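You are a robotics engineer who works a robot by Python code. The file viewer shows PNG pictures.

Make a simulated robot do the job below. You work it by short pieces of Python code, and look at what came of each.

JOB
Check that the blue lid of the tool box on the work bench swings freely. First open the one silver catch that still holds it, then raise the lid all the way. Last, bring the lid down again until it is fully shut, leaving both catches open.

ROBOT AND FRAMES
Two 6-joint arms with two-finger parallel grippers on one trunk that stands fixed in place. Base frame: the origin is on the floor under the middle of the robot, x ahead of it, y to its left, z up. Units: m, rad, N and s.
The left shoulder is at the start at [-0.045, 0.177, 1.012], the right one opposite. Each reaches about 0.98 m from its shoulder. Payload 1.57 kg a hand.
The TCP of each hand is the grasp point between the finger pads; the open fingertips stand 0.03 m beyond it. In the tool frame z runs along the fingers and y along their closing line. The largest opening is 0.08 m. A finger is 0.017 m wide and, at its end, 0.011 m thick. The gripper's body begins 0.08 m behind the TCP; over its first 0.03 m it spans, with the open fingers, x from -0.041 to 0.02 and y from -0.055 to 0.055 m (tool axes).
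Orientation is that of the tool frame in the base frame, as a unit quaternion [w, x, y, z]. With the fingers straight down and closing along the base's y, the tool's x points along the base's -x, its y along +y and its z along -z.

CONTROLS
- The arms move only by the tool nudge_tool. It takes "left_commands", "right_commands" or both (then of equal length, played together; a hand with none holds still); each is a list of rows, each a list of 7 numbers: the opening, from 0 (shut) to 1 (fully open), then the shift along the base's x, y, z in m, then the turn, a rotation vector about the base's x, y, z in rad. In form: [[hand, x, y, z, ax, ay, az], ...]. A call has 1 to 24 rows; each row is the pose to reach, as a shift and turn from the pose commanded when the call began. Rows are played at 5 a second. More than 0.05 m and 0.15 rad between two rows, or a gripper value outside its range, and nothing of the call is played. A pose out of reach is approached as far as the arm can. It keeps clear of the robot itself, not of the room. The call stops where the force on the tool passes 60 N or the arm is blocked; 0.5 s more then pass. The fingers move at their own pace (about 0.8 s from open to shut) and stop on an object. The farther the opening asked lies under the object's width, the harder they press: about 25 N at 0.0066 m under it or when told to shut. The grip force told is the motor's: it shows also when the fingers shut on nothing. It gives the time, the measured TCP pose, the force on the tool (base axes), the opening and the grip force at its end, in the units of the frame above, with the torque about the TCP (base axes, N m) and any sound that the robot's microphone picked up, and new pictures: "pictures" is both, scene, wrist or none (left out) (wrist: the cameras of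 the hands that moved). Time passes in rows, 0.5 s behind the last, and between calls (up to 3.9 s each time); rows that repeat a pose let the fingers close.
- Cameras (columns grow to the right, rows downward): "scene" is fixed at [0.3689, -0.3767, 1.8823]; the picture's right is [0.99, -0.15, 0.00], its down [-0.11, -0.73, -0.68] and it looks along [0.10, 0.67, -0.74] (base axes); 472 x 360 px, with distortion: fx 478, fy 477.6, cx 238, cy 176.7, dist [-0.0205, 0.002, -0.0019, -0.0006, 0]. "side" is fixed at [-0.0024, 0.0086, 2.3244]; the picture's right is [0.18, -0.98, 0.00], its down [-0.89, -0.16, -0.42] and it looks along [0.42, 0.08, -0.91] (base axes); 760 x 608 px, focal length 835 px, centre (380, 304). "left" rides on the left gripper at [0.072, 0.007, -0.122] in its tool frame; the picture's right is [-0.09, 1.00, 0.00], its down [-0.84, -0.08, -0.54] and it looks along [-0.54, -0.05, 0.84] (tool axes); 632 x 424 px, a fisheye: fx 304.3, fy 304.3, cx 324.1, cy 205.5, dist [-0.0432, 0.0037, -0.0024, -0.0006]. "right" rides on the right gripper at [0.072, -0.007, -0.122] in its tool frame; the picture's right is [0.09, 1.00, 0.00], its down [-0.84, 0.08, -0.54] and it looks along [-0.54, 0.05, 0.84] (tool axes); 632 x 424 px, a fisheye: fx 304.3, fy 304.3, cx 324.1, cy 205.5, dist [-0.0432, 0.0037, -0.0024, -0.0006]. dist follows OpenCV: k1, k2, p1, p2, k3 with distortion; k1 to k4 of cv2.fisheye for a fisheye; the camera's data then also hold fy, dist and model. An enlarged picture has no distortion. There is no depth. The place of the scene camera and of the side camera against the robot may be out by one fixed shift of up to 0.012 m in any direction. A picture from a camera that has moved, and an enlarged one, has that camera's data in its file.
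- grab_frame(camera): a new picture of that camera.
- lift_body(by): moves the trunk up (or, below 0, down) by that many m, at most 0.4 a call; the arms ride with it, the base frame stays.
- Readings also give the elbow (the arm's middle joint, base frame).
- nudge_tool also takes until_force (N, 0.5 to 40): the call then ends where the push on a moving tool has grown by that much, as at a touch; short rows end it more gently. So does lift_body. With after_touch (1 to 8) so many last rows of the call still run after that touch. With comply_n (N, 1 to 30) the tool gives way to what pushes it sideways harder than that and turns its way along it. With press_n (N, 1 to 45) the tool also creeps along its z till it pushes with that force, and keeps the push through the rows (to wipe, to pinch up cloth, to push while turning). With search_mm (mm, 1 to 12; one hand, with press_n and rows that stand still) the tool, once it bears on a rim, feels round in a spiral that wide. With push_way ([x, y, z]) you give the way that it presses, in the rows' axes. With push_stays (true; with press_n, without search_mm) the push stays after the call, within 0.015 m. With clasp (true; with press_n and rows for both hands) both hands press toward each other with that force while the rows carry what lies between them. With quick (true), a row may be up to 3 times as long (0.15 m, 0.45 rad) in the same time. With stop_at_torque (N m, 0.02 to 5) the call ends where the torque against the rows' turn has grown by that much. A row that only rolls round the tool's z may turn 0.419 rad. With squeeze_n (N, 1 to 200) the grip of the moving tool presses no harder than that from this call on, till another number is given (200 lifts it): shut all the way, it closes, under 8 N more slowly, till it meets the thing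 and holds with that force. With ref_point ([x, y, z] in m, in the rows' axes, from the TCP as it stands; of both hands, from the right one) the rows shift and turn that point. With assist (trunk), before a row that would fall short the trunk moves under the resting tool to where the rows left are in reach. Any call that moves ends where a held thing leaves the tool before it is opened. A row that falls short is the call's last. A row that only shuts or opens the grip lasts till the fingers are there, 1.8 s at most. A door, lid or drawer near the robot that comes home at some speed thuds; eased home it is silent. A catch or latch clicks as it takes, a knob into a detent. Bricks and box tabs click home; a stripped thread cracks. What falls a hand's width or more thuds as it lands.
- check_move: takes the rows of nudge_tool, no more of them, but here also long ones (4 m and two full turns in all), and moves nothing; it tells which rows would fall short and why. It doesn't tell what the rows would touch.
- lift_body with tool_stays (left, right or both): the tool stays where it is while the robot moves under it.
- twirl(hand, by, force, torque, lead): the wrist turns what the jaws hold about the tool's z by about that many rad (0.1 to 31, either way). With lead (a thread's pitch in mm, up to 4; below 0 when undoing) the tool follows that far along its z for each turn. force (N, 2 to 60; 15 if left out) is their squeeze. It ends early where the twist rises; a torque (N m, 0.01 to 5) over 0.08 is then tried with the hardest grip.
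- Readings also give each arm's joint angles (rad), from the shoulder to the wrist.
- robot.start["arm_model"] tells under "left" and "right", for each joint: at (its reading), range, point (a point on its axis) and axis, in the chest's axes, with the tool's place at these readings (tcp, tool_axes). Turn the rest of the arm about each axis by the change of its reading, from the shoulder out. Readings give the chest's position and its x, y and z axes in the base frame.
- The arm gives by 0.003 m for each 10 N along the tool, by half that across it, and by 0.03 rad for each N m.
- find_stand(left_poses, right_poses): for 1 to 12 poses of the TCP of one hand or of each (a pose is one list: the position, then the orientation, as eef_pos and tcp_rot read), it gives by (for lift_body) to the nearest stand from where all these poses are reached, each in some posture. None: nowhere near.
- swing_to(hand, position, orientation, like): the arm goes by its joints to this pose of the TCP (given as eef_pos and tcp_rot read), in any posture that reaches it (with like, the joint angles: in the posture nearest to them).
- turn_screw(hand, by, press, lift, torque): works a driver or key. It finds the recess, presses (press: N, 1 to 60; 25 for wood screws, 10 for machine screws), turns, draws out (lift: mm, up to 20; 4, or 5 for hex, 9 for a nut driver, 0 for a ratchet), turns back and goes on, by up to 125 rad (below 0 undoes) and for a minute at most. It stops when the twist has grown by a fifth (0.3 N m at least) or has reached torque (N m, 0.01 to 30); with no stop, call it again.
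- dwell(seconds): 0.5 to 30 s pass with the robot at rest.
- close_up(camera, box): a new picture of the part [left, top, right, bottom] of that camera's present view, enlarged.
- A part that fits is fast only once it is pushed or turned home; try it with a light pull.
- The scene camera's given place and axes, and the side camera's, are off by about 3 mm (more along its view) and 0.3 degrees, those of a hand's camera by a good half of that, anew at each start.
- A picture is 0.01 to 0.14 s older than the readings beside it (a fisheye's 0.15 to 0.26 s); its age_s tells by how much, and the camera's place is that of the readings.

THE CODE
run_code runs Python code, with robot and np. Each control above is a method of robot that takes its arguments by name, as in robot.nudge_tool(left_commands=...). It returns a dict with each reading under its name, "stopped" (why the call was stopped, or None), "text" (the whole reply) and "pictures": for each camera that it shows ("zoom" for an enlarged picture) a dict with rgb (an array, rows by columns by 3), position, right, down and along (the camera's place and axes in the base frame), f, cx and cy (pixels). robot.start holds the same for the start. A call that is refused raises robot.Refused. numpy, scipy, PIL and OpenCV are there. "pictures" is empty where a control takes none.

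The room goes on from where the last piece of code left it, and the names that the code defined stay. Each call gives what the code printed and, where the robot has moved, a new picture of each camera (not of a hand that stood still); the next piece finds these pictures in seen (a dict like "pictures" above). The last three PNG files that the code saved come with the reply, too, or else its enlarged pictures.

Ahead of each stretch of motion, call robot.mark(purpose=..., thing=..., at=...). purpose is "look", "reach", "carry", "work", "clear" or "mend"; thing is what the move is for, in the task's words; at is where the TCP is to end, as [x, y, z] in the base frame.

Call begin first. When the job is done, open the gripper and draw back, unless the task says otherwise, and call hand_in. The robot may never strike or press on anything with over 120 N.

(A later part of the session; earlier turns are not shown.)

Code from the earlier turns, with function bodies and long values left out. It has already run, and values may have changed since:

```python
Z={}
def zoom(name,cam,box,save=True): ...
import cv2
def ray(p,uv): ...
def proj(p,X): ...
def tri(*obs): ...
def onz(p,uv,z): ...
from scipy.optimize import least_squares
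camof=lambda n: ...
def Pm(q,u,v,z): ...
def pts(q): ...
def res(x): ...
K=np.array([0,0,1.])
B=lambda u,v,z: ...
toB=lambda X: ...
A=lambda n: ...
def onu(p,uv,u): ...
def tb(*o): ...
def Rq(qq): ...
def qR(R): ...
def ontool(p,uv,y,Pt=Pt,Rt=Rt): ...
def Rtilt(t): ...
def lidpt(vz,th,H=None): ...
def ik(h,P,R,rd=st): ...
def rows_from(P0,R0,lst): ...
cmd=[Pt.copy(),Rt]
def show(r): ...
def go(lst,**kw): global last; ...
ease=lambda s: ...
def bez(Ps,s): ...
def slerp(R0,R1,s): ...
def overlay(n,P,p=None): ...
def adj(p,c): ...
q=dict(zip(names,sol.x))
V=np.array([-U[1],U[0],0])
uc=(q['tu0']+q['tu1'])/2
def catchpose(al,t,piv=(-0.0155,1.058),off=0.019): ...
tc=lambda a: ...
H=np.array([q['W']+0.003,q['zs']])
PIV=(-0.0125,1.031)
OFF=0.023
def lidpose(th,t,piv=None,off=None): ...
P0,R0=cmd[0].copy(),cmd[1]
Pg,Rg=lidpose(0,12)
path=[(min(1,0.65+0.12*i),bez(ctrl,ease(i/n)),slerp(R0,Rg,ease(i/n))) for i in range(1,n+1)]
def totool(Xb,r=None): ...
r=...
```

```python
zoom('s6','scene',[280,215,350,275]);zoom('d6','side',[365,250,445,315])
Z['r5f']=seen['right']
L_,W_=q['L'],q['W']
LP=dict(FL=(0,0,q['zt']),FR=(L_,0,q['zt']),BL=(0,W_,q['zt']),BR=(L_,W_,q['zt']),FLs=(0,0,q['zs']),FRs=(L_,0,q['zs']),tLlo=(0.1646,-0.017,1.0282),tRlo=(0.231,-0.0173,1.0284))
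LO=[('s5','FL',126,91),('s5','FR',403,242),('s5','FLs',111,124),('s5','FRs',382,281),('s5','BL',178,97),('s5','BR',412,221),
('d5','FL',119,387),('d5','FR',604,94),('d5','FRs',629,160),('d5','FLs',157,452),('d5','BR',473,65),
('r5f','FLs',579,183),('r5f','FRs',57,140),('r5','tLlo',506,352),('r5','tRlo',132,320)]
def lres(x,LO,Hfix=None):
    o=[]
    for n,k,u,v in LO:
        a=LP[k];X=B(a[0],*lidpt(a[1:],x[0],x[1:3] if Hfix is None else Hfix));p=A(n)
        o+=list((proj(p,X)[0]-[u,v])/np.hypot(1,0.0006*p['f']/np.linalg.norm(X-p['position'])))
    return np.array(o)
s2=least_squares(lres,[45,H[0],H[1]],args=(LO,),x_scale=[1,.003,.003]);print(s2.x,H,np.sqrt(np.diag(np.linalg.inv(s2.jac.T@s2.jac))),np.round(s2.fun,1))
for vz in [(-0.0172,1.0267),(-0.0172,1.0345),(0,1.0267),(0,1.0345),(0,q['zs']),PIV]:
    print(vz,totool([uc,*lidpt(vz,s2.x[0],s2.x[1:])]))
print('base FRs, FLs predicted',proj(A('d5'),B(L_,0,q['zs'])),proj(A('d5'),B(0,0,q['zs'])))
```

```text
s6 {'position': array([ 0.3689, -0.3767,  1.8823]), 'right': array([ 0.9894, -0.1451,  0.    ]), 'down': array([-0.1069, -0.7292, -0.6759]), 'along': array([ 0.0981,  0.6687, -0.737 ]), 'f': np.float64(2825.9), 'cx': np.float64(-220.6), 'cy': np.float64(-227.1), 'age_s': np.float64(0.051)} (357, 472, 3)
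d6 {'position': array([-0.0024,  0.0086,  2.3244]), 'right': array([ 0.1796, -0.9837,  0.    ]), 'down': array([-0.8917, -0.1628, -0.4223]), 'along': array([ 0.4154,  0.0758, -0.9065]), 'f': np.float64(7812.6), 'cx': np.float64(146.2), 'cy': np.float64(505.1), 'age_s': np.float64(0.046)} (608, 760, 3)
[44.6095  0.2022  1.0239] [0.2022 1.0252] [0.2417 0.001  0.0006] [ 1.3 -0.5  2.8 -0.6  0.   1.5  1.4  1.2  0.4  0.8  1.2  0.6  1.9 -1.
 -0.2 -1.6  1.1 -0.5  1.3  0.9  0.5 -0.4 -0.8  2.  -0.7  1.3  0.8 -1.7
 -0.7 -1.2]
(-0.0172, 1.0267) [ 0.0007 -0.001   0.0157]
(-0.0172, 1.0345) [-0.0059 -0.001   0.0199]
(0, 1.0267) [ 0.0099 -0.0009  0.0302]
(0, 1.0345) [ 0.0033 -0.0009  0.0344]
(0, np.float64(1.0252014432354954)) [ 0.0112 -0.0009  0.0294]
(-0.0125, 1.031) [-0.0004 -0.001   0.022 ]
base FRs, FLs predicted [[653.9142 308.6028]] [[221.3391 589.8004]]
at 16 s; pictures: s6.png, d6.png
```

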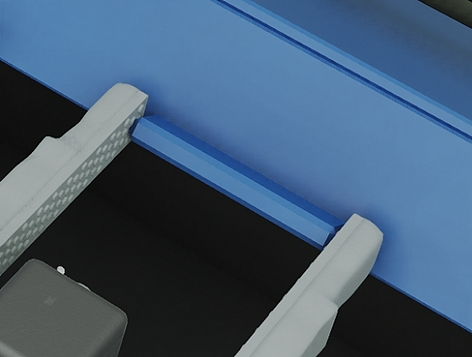

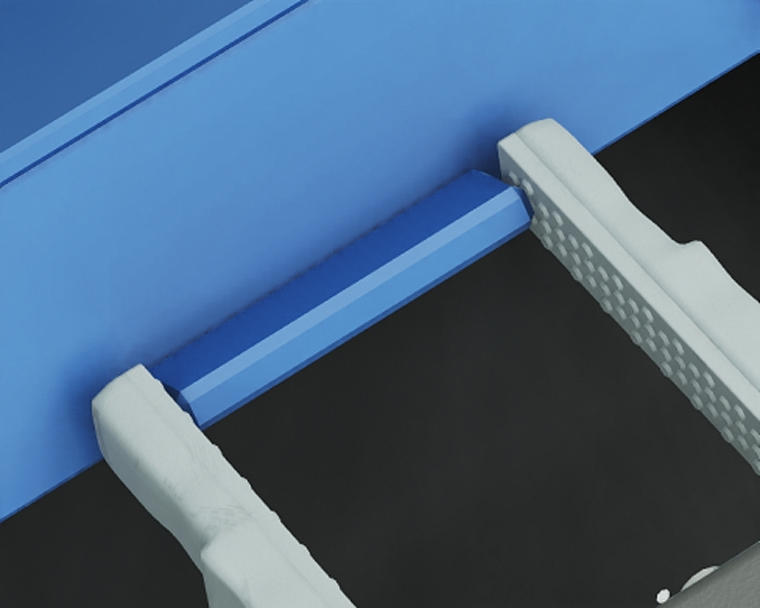

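```python
H=np.array([0.2022,1.0245])
r=go([(0,*lidpose(a,12)) for a in(47,51,56,62,68,74,79,83,86,88)])
if not r['stopped'] and r['right_gripper_width']>0.066 and np.linalg.norm(r['right_ft_force'])<8:
    lst=[(0,*lidpose(a,12)) for a in np.arange(89,113,1.0)]
    print(robot.check_move(right_commands=rows_from(cmd[0],cmd[1],lst))['text'])
    r=go(lst,until_force=2.5)
zoom('r7','right',[220,110,420,240])
zoom('s7','scene',[205,80,472,360])
zoom('d7','side',[195,110,545,440])
```

```text
stopped None
time_s: 18.7
left_eef_pos: [0.3373, 0.2391, 1.3469]
left_tcp_rot: [0.0, 0.0, 1.0, 0.0]
left_ft_force: [0.3, 0.7, 0.0]
left_ft_torque: [0.0, 0.0, 0.01]
left_gripper_width: 0.0801
left_grasp_force: 0.0
left_joint angles: [0.201, 0.093, 0.0, 0.627, 0.024, 1.449, -0.202]
left_elbow: [0.027, 0.1814, 1.3467]
right_eef_pos: [0.6672, 0.1722, 1.2437]
right_tcp_rot: [0.581, -0.296, 0.72, 0.239]
right_ft_force: [-0.3, 1.2, 1.1]
right_ft_torque: [-0.05, 0.11, -0.08]
right_gripper_width: 0.0697
right_grasp_force: 15.4
right_joint angles: [-0.363, 0.424, 0.0, 1.47, 1.267, 0.419, -1.381]
right_elbow: [0.1244, -0.1254, 1.3053]
right joints allow a turn about the tool's z of: [4.363, -1.571]
trunk travel left (down, up): [-0.292, 0.036]
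chest position: [-0.0745, -0.0003, 1.0157]
chest axes: [[0.9923, 0.0, -0.1239], [0.0, 1.0, 0.0], [0.1239, 0.0, 0.9923]]
box coords [0.1999 0.1784 1.2437] F(u,v,z) [-1.063   0.6325  1.1   ]
every row is in reach
stopped stopped in row 9 (right hand): the force on the tool changed by as much as was asked; the commanded pose now lies on the row's line, as far along as the tool got
time_s: 21.0
left_eef_pos: [0.3374, 0.2391, 1.3469]
left_tcp_rot: [0.0, 0.0, 1.0, 0.0]
left_ft_force: [-0.7, 0.4, -0.2]
left_ft_torque: [0.0, 0.03, 0.0]
left_gripper_width: 0.0801
left_grasp_force: 0.1
left_joint angles: [0.201, 0.093, 0.0, 0.627, 0.024, 1.449, -0.202]
left_elbow: [0.027, 0.1814, 1.3467]
right_eef_pos: [0.6875, 0.192, 1.2418]
right_tcp_rot: [0.585, -0.295, 0.716, 0.24]
right_ft_force: [2.7, 1.1, 1.7]
right_ft_torque: [0.17, -0.1, 0.08]
right_gripper_width: 0.0697
right_grasp_force: 15.0
right_joint angles: [-0.382, 0.515, 0.0, 1.429, 1.279, 0.4, -1.389]
right_elbow: [0.1459, -0.1121, 1.289]
right joints allow a turn about the tool's z of: [4.363, -1.571]
trunk travel left (down, up): [-0.292, 0.035]
chest position: [-0.0744, -0.0003, 1.0157]
chest axes: [[0.9923, 0.0, -0.1241], [0.0, 1.0, 0.0], [0.1241, 0.0, 0.9923]]
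stopped in row 9 (right hand): the force on the tool changed by as much as was asked; the commanded pose now lies on the row's line, as far along as the tool got
box coords [0.2002 0.2067 1.2418] F(u,v,z) [1.1215 2.6912 1.7   ]
r7 {'position': array([0.5949, 0.0945, 1.1954]), 'right': array([-0.7138,  0.6943, -0.091 ]), 'down': array([-0.3135, -0.2005,  0.9282]), 'along': array([0.6262, 0.6912, 0.3608]), 'f': np.float64(885.1), 'cx': np.float64(330.0), 'cy': np.float64(414.5), 'age_s': np.float64(0.232)} (632, 632, 3)
s7 {'position': array([ 0.3689, -0.3767,  1.8823]), 'right': array([ 0.9894, -0.1451,  0.    ]), 'down': array([-0.1069, -0.7292, -0.6759]), 'along': array([ 0.0981,  0.6687, -0.737 ]), 'f': np.float64(603.9), 'cx': np.float64(161.1), 'cy': np.float64(122.5), 'age_s': np.float64(0.023)} (357, 472, 3)
d7 {'position': array([-0.0024,  0.0086,  2.3244]), 'right': array([ 0.1796, -0.9837,  0.    ]), 'down': array([-0.8917, -0.1628, -0.4223]), 'along': array([ 0.4154,  0.0758, -0.9065]), 'f': np.float64(1538.9), 'cx': np.float64(398.4), 'cy': np.float64(357.4), 'age_s': np.float64(0.052)} (608, 760, 3)
at 21 s; pictures: scene, right, side, r7.png, s7.png, d7.png
```

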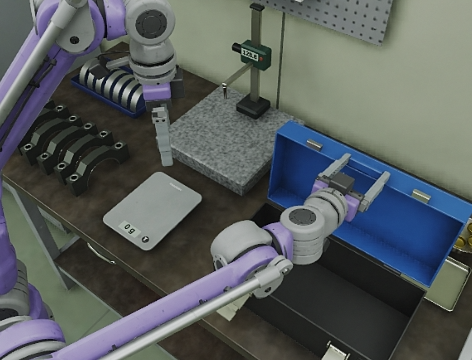

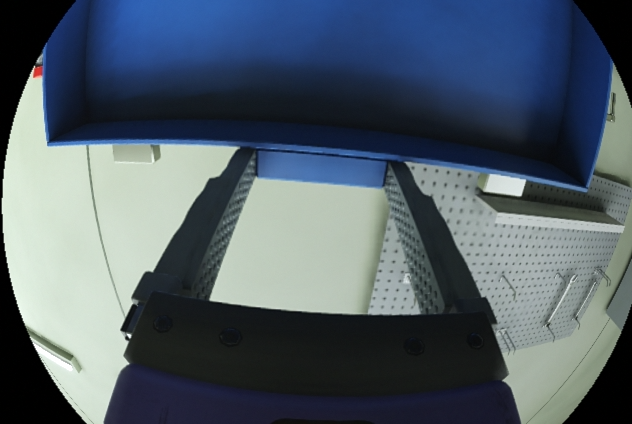

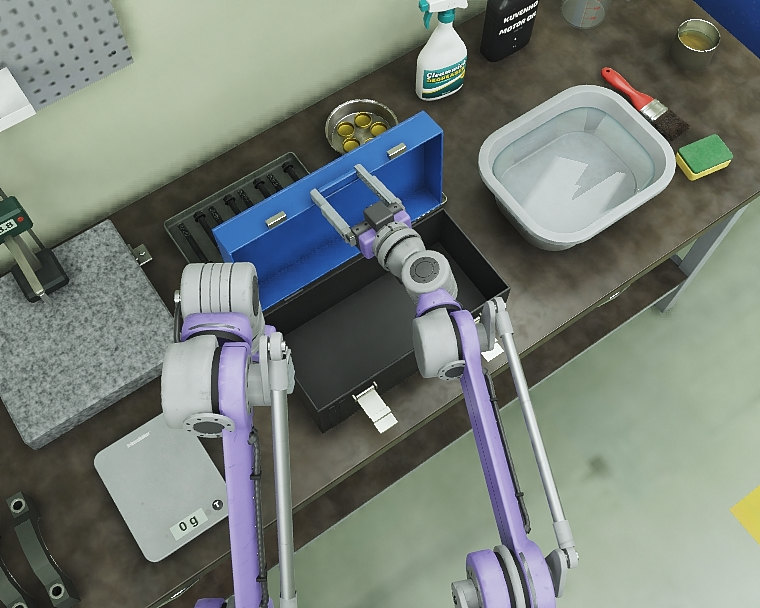

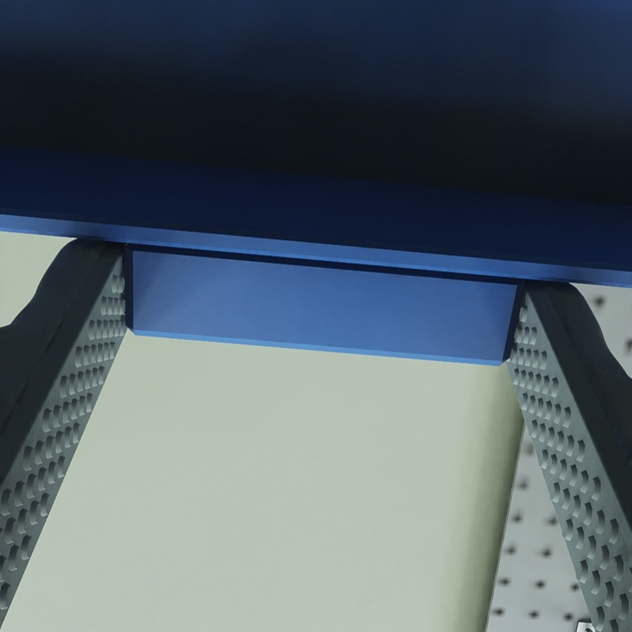

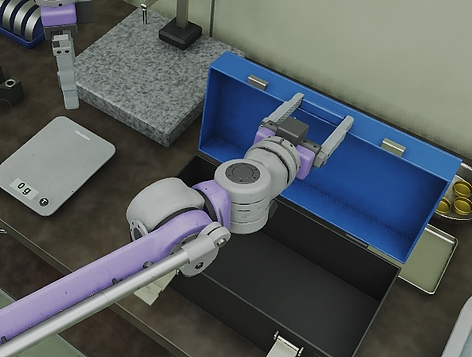

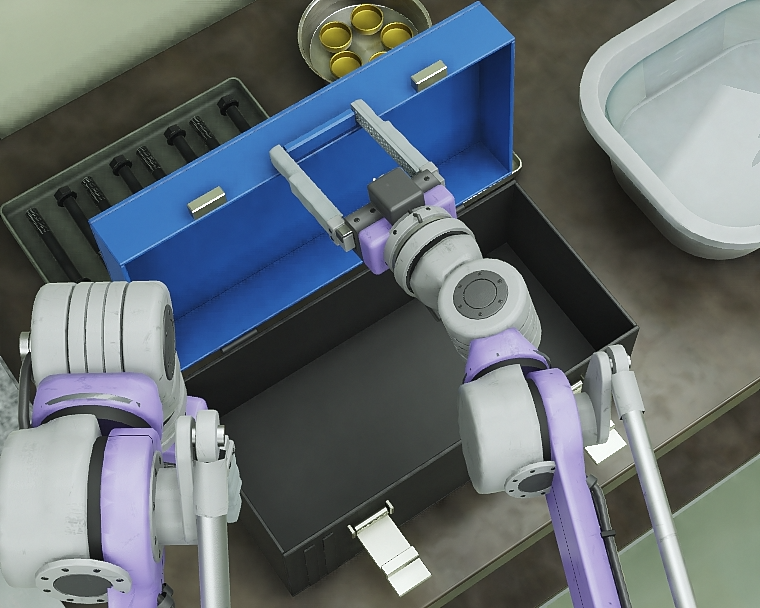

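```python
Z['r7f']=seen['right']
LO=[('s7','FL',224,53),('s7','FLs',209,65),('s7','FR',462,161),('s7','FRs',453,180),('d7','FL',89,219),('d7','FLs',122,265),('d7','FR',478,1),('d7','FRs',515,38),('r7f','FLs',593,191),('r7f','FRs',48,146)]
s2=least_squares(lres,[95,H[0],H[1]],args=(LO,),x_scale=[1,.003,.003]);print(s2.x,np.round(s2.fun,1))
s3=least_squares(lres,[95],args=(LO,H));print(s3.x,np.round(s3.fun,1))
for vz in [(-0.0172,1.0267),(-0.0172,1.0345),(0,1.0267),(0,1.0345),(0,q['zs']),PIV]:
    print(vz,totool([uc,*lidpt(vz,s2.x[0],s2.x[1:])]))
def handang(r=None):
    r=r or last;X=toB(np.array(r['right_eef_pos'])+Rq(r['right_tcp_rot']).apply([0,0,OFF]));d=X[1:]-H;d0=np.array(PIV)-H
    return np.degrees(np.arctan2(d[1],-d[0])-np.arctan2(d0[1],-d0[0])),np.hypot(*d)-np.hypot(*d0)
print(handang())
print('base FRs, FLs predicted',proj(A('d7'),B(L_,0,q['zs'])),proj(A('d7'),B(0,0,q['zs'])))
zoom('s8','scene',[370,240,460,320]);zoom('s8b','scene',[205,235,275,305]);zoom('d8','side',[300,380,400,440])
```

```text
[95.7866  0.2011  1.0248] [ 2.7 -1.3  0.2  1.4  0.5 -0.8 -1.9  2.3  1.2  1.5  0.6  0.1  0.4  0.2
  0.3  0.3 -5.7  0.8 -0.8 -0. ]
[95.2418] [ 2.7 -1.9  0.1  1.1  0.7 -1.3 -1.8  2.   1.1  1.   0.6 -0.1  0.7 -0.5
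  0.5 -0.  -5.8  1.9 -1.   1.1]
(-0.0172, 1.0267) [-0.0036  0.0012  0.0178]
(-0.0172, 1.0345) [-0.0044  0.0012  0.0256]
(0, 1.0267) [0.0135 0.0012 0.0196]
(0, 1.0345) [0.0127 0.0012 0.0273]
(0, np.float64(1.0252014432354954)) [0.0136 0.0012 0.0181]
(-0.0125, 1.031) [0.0006 0.0012 0.0226]
(np.float64(95.5196367583048), np.float64(-0.00038129526454250273))
base FRs, FLs predicted [[640.9308 326.1464]] [[286.991  556.2268]]
s8 {'position': array([ 0.3689, -0.3767,  1.8823]), 'right': array([ 0.9894, -0.1451,  0.    ]), 'down': array([-0.1069, -0.7292, -0.6759]), 'along': array([ 0.0981,  0.6687, -0.737 ]), 'f': np.float64(2100.6), 'cx': np.float64(-547.0), 'cy': np.float64(-279.5), 'age_s': np.float64(0.023)} (357, 472, 3)
s8b {'position': array([ 0.3689, -0.3767,  1.8823]), 'right': array([ 0.9894, -0.1451,  0.    ]), 'down': array([-0.1069, -0.7292, -0.6759]), 'along': array([ 0.0981,  0.6687, -0.737 ]), 'f': np.float64(2425.5), 'cx': np.float64(225.5), 'cy': np.float64(-296.5), 'age_s': np.float64(0.023)} (357, 472, 3)
d8 {'position': array([-0.0024,  0.0086,  2.3244]), 'right': array([ 0.1796, -0.9837,  0.    ]), 'down': array([-0.8917, -0.1628, -0.4223]), 'along': array([ 0.4154,  0.0758, -0.9065]), 'f': np.float64(6347.8), 'cx': np.float64(608.0), 'cy': np.float64(-501.6), 'age_s': np.float64(0.052)} (608, 760, 3)
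at 21 s; pictures: s8.png, s8b.png, d8.png
```

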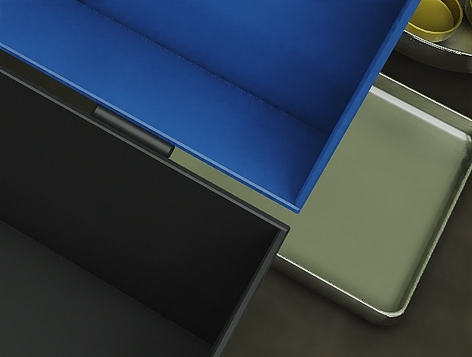

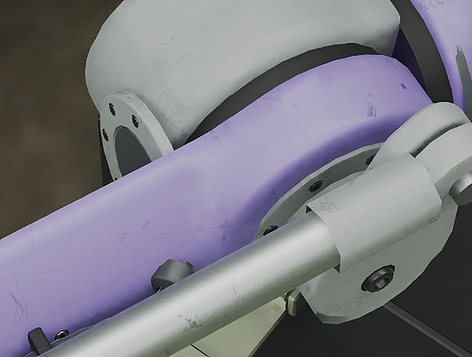

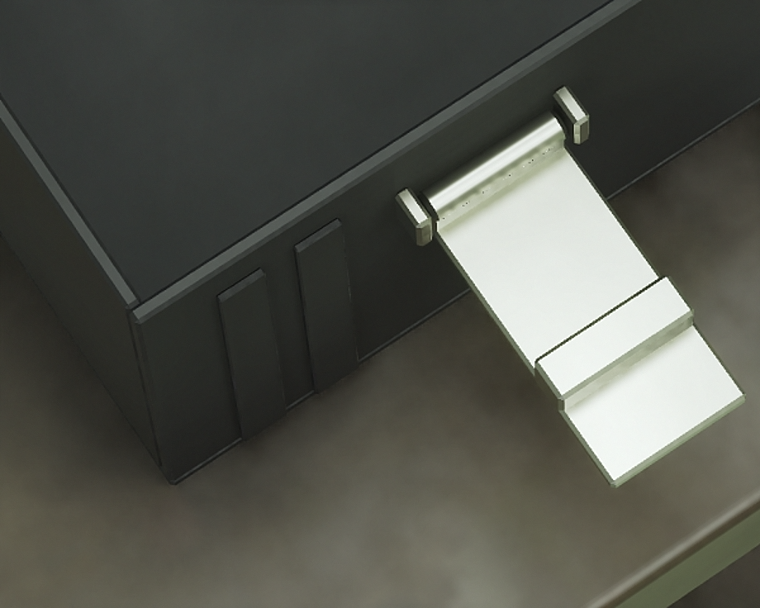

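```python
ref8=cv2.cvtColor(Z['d8']['rgb'],cv2.COLOR_RGB2GRAY).astype(np.float32)
def boxshift():
    im=cv2.cvtColor(robot.close_up(camera='side',box=[300,380,400,440])['pictures']['zoom']['rgb'],cv2.COLOR_RGB2GRAY).astype(np.float32)
    m=cv2.matchTemplate(im,ref8[260:500,500:750],cv2.TM_CCOEFF_NORMED);_,sc,_,loc=cv2.minMaxLoc(m)
    return np.array([loc[0]-500,loc[1]-260])*1.4/6348,sc
def ftan(r,a):
    a=np.radians(a);F=np.array(r['right_ft_force']);return F@V*np.sin(a)+F[2]*np.cos(a)
import io,contextlib
a=95.5
while a<111:
    with contextlib.redirect_stdout(io.StringIO()):
        r=go([(0,*lidpose(a+k,12)) for k in(1,2,3,4,5)],until_force=6)
    a=handang()[0];bs=boxshift()
    print(r['stopped'],handang(),ftan(r,a),r['right_ft_force'],r['right_ft_torque'],r['right_gripper_width'],bs)
    if r['stopped'] or ftan(r,a)<-2.2 or np.linalg.norm(bs[0])>0.0007:break
show(r)
```

```text
None (np.float64(100.53455456534354), np.float64(-0.001661231031524324)) 0.7927458222708996 [1.7, -0.7, -0.5] [-0.14, 0.03, -0.07] 0.0697 (array([0., 0.]), 0.9989272952079773)
None (np.float64(105.70750838583524), np.float64(-0.0011334745503510935)) -2.615532384860574 [0.3, -3.6, 1.4] [-0.08, -0.07, -0.29] 0.0697 (array([ 0.    , -0.0002]), 0.9961958527565002)
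stopped None
time_s: 24.0
left_eef_pos: [0.3373, 0.2386, 1.3471]
left_tcp_rot: [0.0, 0.0, 1.0, 0.0]
left_ft_force: [-0.4, 0.0, 0.2]
left_ft_torque: [0.04, 0.0, 0.0]
left_gripper_width: 0.0801
left_grasp_force: 0.0
left_joint angles: [0.201, 0.093, 0.0, 0.627, 0.024, 1.449, -0.202]
left_elbow: [0.027, 0.1814, 1.3467]
right_eef_pos: [0.7125, 0.2194, 1.2333]
right_tcp_rot: [0.579, -0.297, 0.721, 0.239]
right_ft_force: [0.3, -3.6, 1.4]
right_ft_torque: [-0.08, -0.07, -0.29]
right_gripper_width: 0.0697
right_grasp_force: 14.9
right_joint angles: [-0.407, 0.651, 0.0, 1.351, 1.22, 0.379, -1.332]
right_elbow: [0.1803, -0.0943, 1.2587]
right joints allow a turn about the tool's z of: [4.363, -1.571]
trunk travel left (down, up): [-0.292, 0.035]
chest position: [-0.0745, -0.0007, 1.0157]
chest axes: [[0.9923, 0.0, -0.124], [0.0, 1.0, 0.0004], [0.124, -0.0004, 0.9923]]
box coords [0.1983 0.2438 1.2333] F(u,v,z) [ 2.7663 -2.3233  1.4   ]
at 24 s; pictures: scene, right, side, 108_zoom.png, 110_zoom.png
```

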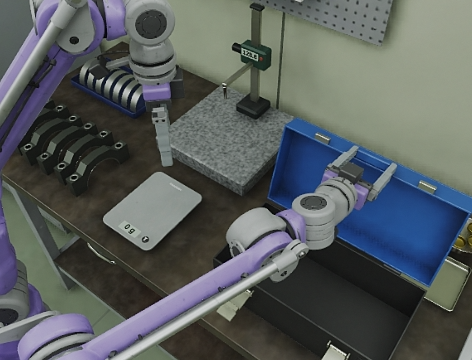

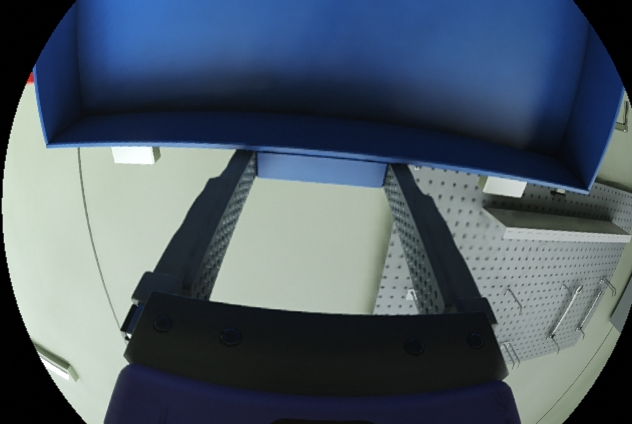

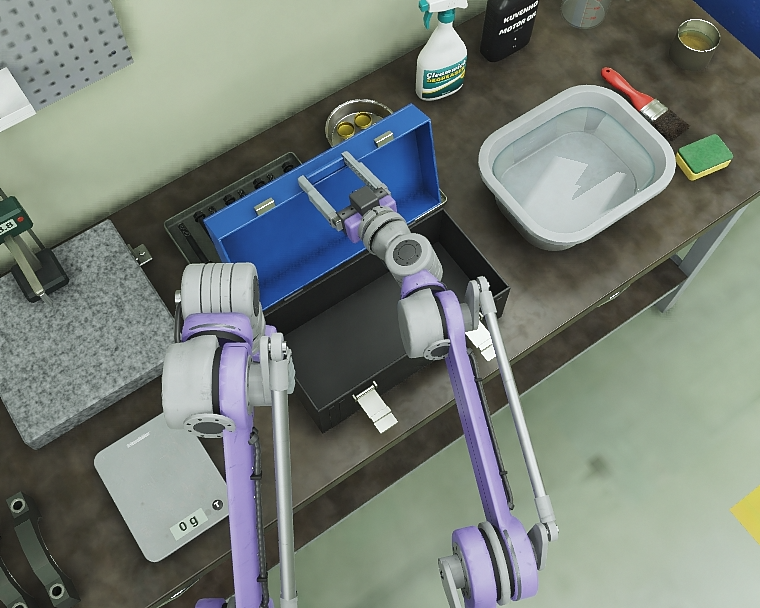

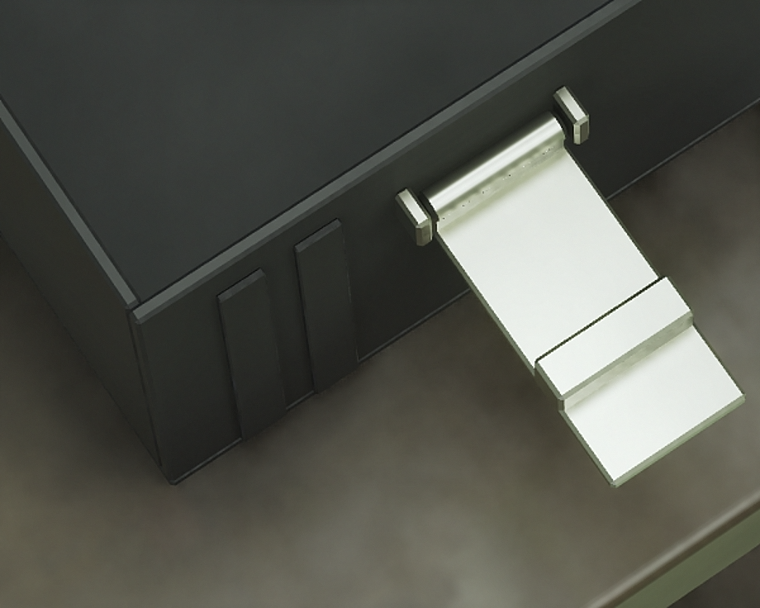

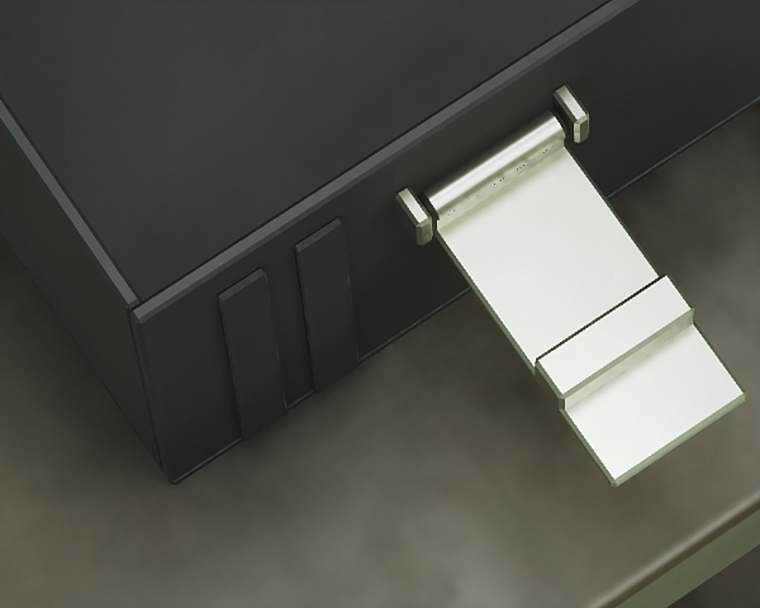

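```python
r=go([(0,*lidpose(106.2,12)),(0,*lidpose(106.8,12))])
print(handang(),ftan(r,106.8),boxshift())
```

```text
stopped None
time_s: 24.7
left_eef_pos: [0.3367, 0.239, 1.3473]
left_tcp_rot: [0.0, 0.0, 1.0, 0.0]
left_ft_force: [-0.3, -0.6, -0.1]
left_ft_torque: [0.01, 0.02, 0.0]
left_gripper_width: 0.0801
left_grasp_force: 0.0
left_joint angles: [0.201, 0.093, 0.0, 0.627, 0.024, 1.449, -0.202]
left_elbow: [0.027, 0.1814, 1.3467]
right_eef_pos: [0.7142, 0.2212, 1.2332]
right_tcp_rot: [0.578, -0.298, 0.721, 0.239]
right_ft_force: [-0.4, -4.4, 1.8]
right_ft_torque: [-0.13, 0.04, 0.04]
right_gripper_width: 0.0697
right_grasp_force: 14.7
right_joint angles: [-0.408, 0.668, 0.0, 1.339, 1.215, 0.38, -1.326]
right_elbow: [0.1822, -0.0942, 1.2509]
right joints allow a turn about the tool's z of: [4.363, -1.571]
trunk travel left (down, up): [-0.292, 0.035]
chest position: [-0.0747, -0.0008, 1.0157]
chest axes: [[0.9923, 0.0001, -0.1237], [0.0, 1.0, 0.0006], [0.1237, -0.0006, 0.9923]]
box coords [0.1983 0.2463 1.2332] F(u,v,z) [ 2.8409 -3.3837  1.8   ]
(np.float64(106.34778945923054), np.float64(-0.0005177675390623804)) -3.7595079073146125 (array([-0.0002, -0.0022]), 0.9940718412399292)
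at 25 s; pictures: scene, side, 113_zoom.png
```

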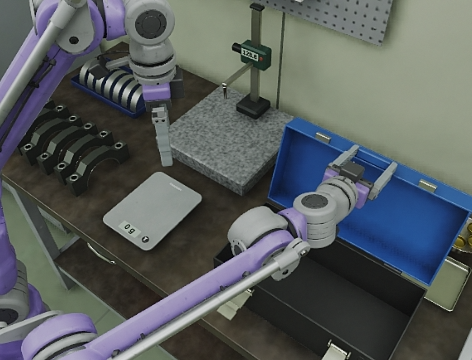

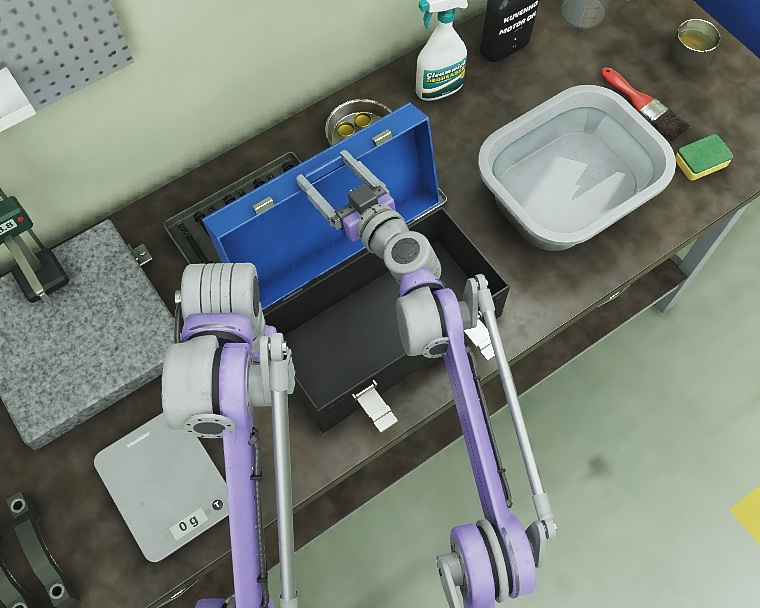

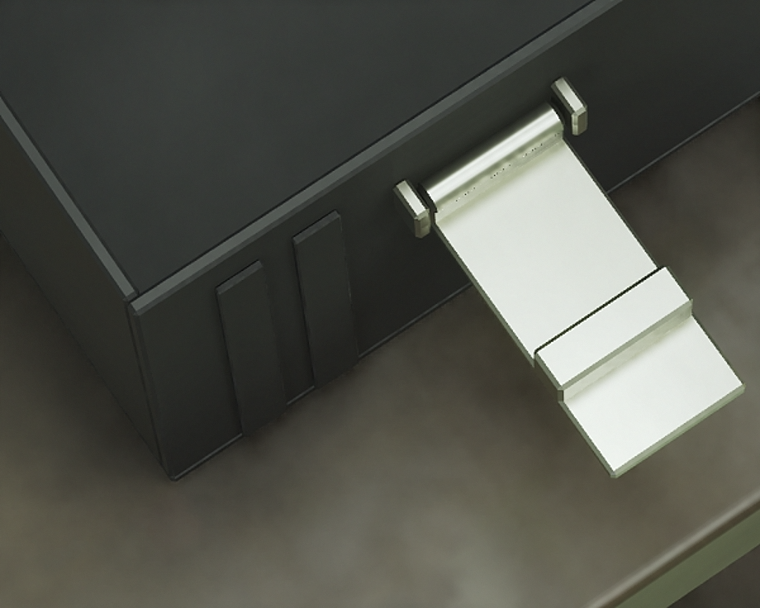

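```python
robot.mark(purpose='work',thing='blue lid',at=list(map(float,lidpose(0,12)[0])))
n=24
r=go([(0,*lidpose(106.8*(1-ease(i/n))**1.1,12)) for i in range(1,n+1)])
print(handang(),boxshift())
zoom('r9','right',[220,110,420,240])
```

```text
stopped None
time_s: 29.7
left_eef_pos: [0.3357, 0.2405, 1.3474]
left_tcp_rot: [0.0, 0.0, 1.0, 0.0]
left_ft_force: [-0.6, -0.2, 0.2]
left_ft_torque: [-0.02, -0.04, 0.01]
left_gripper_width: 0.0801
left_grasp_force: 0.0
left_joint angles: [0.201, 0.091, 0.0, 0.627, 0.024, 1.449, -0.202]
left_elbow: [0.0293, 0.1826, 1.3486]
right_eef_pos: [0.5136, 0.024, 1.0363]
right_tcp_rot: [0.581, -0.297, 0.719, 0.241]
right_ft_force: [-1.4, 3.8, 5.6]
right_ft_torque: [0.06, -0.15, 0.02]
right_gripper_width: 0.0697
right_grasp_force: 14.8
right_joint angles: [-0.122, 0.194, 0.0, 2.321, 1.37, 0.656, -1.497]
right_elbow: [0.0612, -0.1711, 1.3347]
right joints allow a turn about the tool's z of: [4.363, -1.396]
trunk travel left (down, up): [-0.292, 0.035]
chest position: [-0.075, 0.0001, 1.0158]
chest axes: [[0.9924, -0.0001, -0.1233], [0.0, 1.0, -0.0004], [0.1233, 0.0004, 0.9924]]
heard: thud
box coords [ 0.1969 -0.035   1.0363] F(u,v,z) [-3.6832  1.6835  5.6   ]
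(np.float64(0.12884210193743187), np.float64(6.099518153501737e-05)) (array([-0.0009,  0.0022]), 0.9872393608093262)
r9 {'position': array([ 0.4233, -0.0757,  0.9929]), 'right': array([-0.7165,  0.6919, -0.0888]), 'down': array([-0.306 , -0.1975,  0.9313]), 'along': array([0.6268, 0.6945, 0.3533]), 'f': np.float64(885.1), 'cx': np.float64(330.0), 'cy': np.float64(414.5), 'age_s': np.float64(0.225)} (632, 632, 3)
at 30 s; pictures: scene, right, side, r9.png
```

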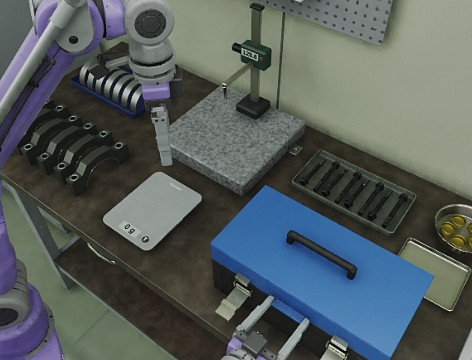

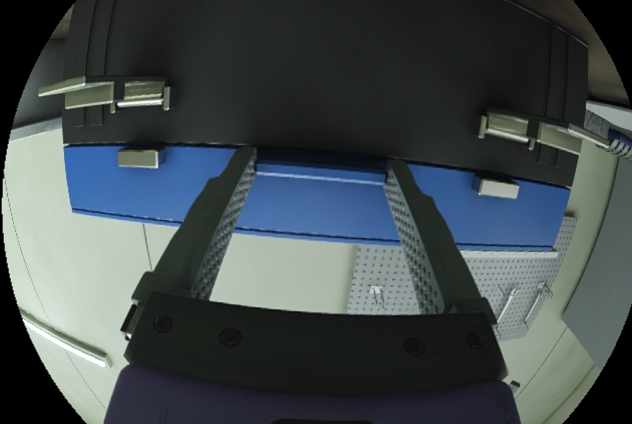

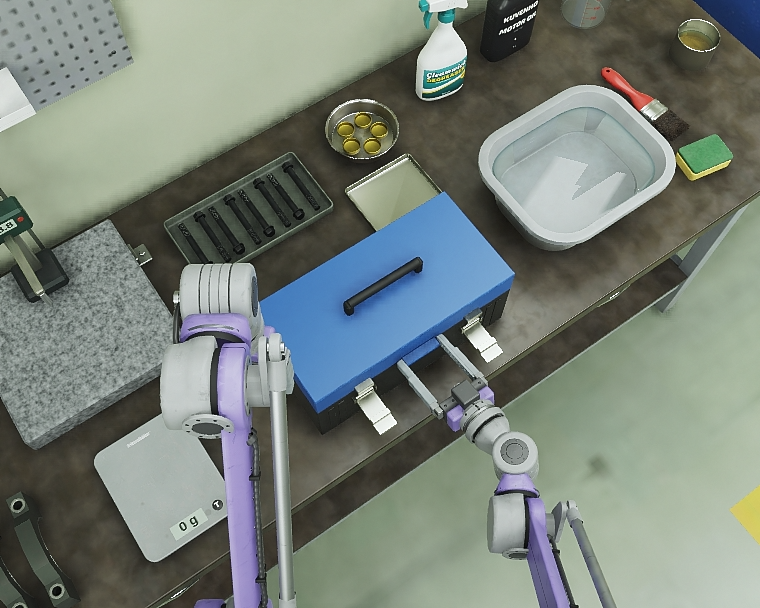

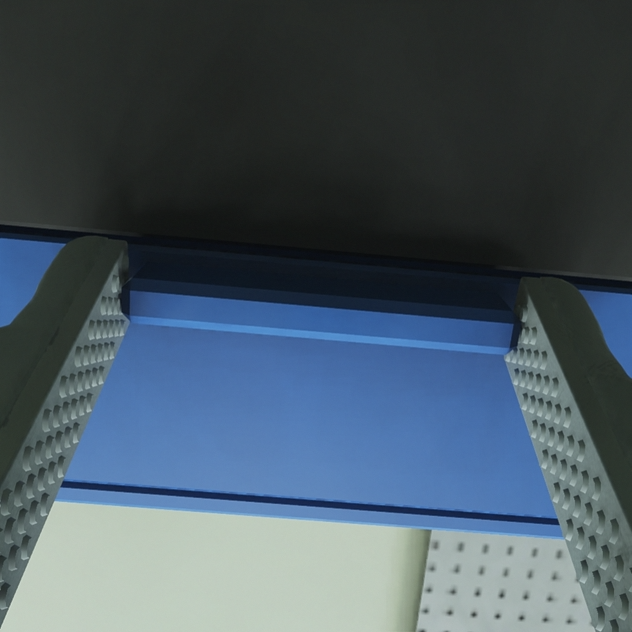

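```python
P0,R0=cmd[0].copy(),cmd[1]
Pe=P0-V*0.10+K*0.12
robot.mark(purpose='clear',thing='blue lid',at=list(map(float,Pe)))
n=8;ctrl=[P0,P0-R0.apply([0,0,0.07]),Pe]
lst=[(1,P0,R0)]+[(1,bez(ctrl,ease(i/n)),R0) for i in range(1,n+1)]
ck=robot.check_move(right_commands=rows_from(P0,R0,lst))['text'];print(ck)
if ck.startswith('every'):
    r=go(lst)
    zoom('s10','scene',[200,170,450,360]);zoom('d10','side',[235,180,535,440]);zoom('s11','scene',[200,240,310,325])
```

```text
every row is in reach
stopped None
time_s: 33.0
left_eef_pos: [0.3375, 0.2407, 1.3471]
left_tcp_rot: [0.0, 0.0, 1.0, 0.0]
left_ft_force: [0.0, -0.7, -0.4]
left_ft_torque: [0.0, -0.02, 0.02]
left_gripper_width: 0.0801
left_grasp_force: 0.1
left_joint angles: [0.201, 0.093, 0.0, 0.627, 0.024, 1.449, -0.202]
left_elbow: [0.0267, 0.1819, 1.3475]
right_eef_pos: [0.4427, -0.0479, 1.1553]
right_tcp_rot: [0.579, -0.297, 0.72, 0.239]
right_ft_force: [0.3, -0.1, -0.3]
right_ft_torque: [0.0, -0.01, -0.02]
right_gripper_width: 0.0798
right_grasp_force: 0.0
right_joint angles: [0.073, -0.264, 0.0, 1.894, 1.403, 0.85, -1.548]
right_elbow: [-0.0948, -0.172, 1.3513]
right joints allow a turn about the tool's z of: [4.538, -1.396]
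trunk travel left (down, up): [-0.292, 0.036]
chest position: [-0.0744, -0.0003, 1.0157]
chest axes: [[0.9923, 0.0, -0.1241], [0.0, 1.0, 0.0], [0.1241, 0.0, 0.9923]]
box coords [ 0.198  -0.136   1.1553] F(u,v,z) [ 0.2823  0.1425 -0.3   ]
s10 {'position': array([ 0.3689, -0.3767,  1.8823]), 'right': array([ 0.9894, -0.1451,  0.    ]), 'down': array([-0.1069, -0.7292, -0.6759]), 'along': array([ 0.0981,  0.6687, -0.737 ]), 'f': np.float64(888.6), 'cx': np.float64(72.5), 'cy': np.float64(12.4), 'age_s': np.float64(0.026)} (357, 472, 3)
d10 {'position': array([-0.0024,  0.0086,  2.3244]), 'right': array([ 0.1796, -0.9837,  0.    ]), 'down': array([-0.8917, -0.1628, -0.4223]), 'along': array([ 0.4154,  0.0758, -0.9065]), 'f': np.float64(1953.2), 'cx': np.float64(368.3), 'cy': np.float64(290.0), 'age_s': np.float64(0.022)} (608, 760, 3)
s11 {'position': array([ 0.3689, -0.3767,  1.8823]), 'right': array([ 0.9894, -0.1451,  0.    ]), 'down': array([-0.1069, -0.7292, -0.6759]), 'along': array([ 0.0981,  0.6687, -0.737 ]), 'f': np.float64(1992.7), 'cx': np.float64(164.5), 'cy': np.float64(-264.4), 'age_s': np.float64(0.026)} (357, 472, 3)
at 33 s; pictures: scene, right, side, s10.png, d10.png, s11.png
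```

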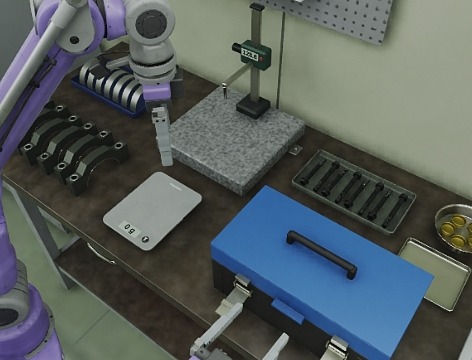

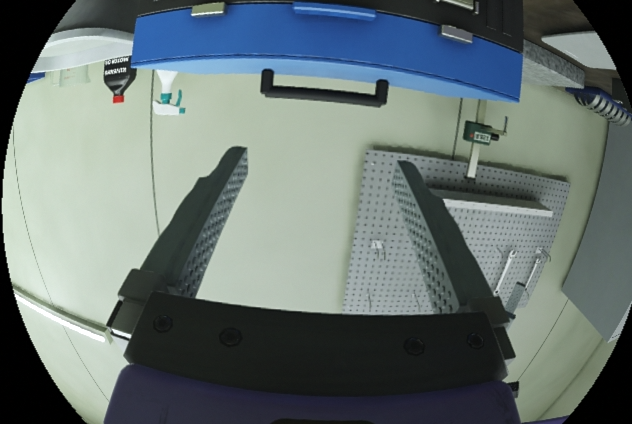

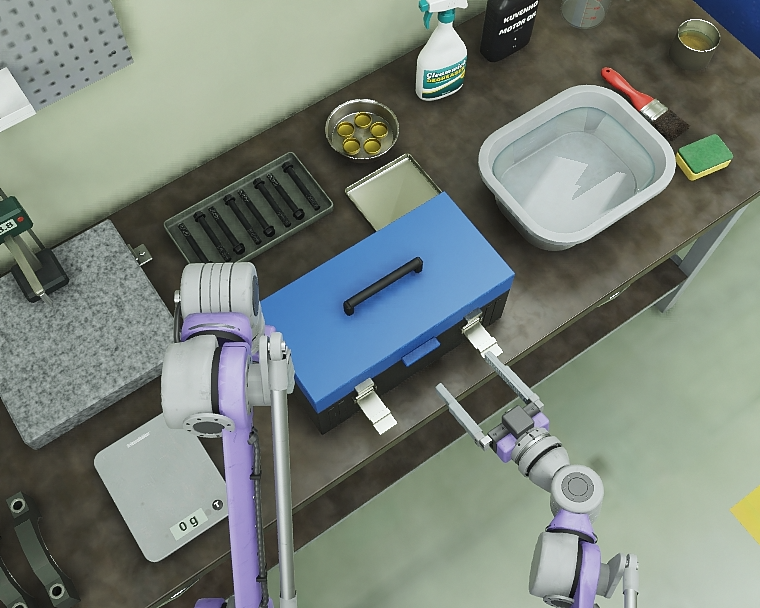

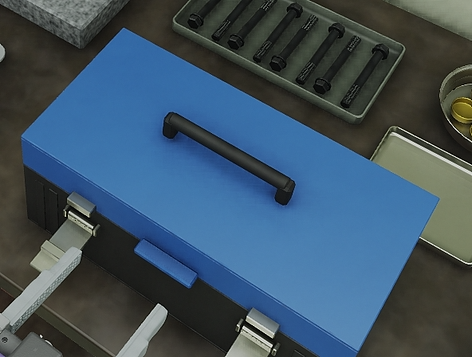

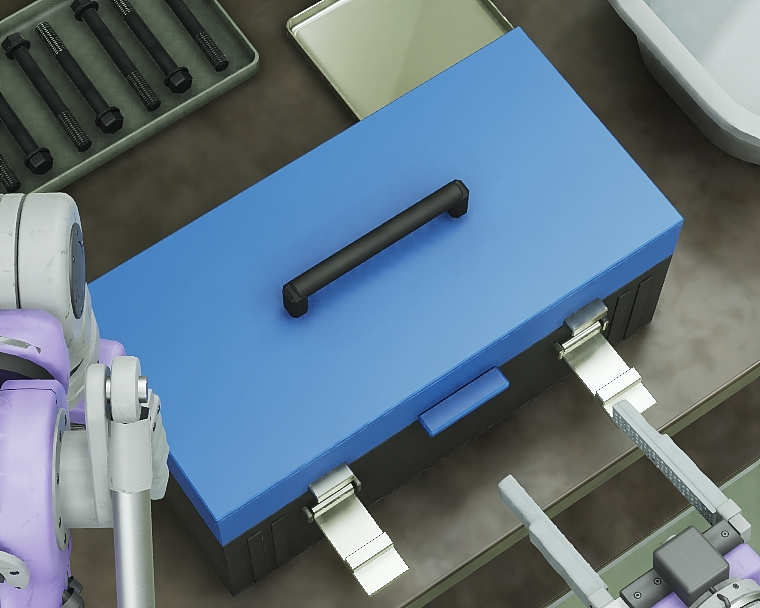

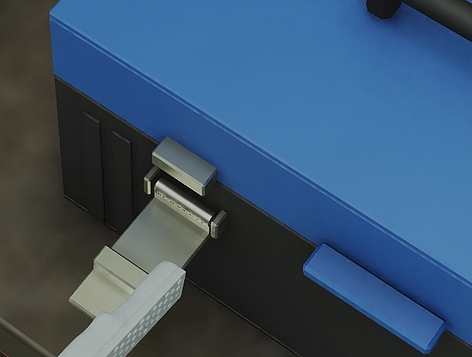

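Request:
hand_in()

```text
Handed in.
```

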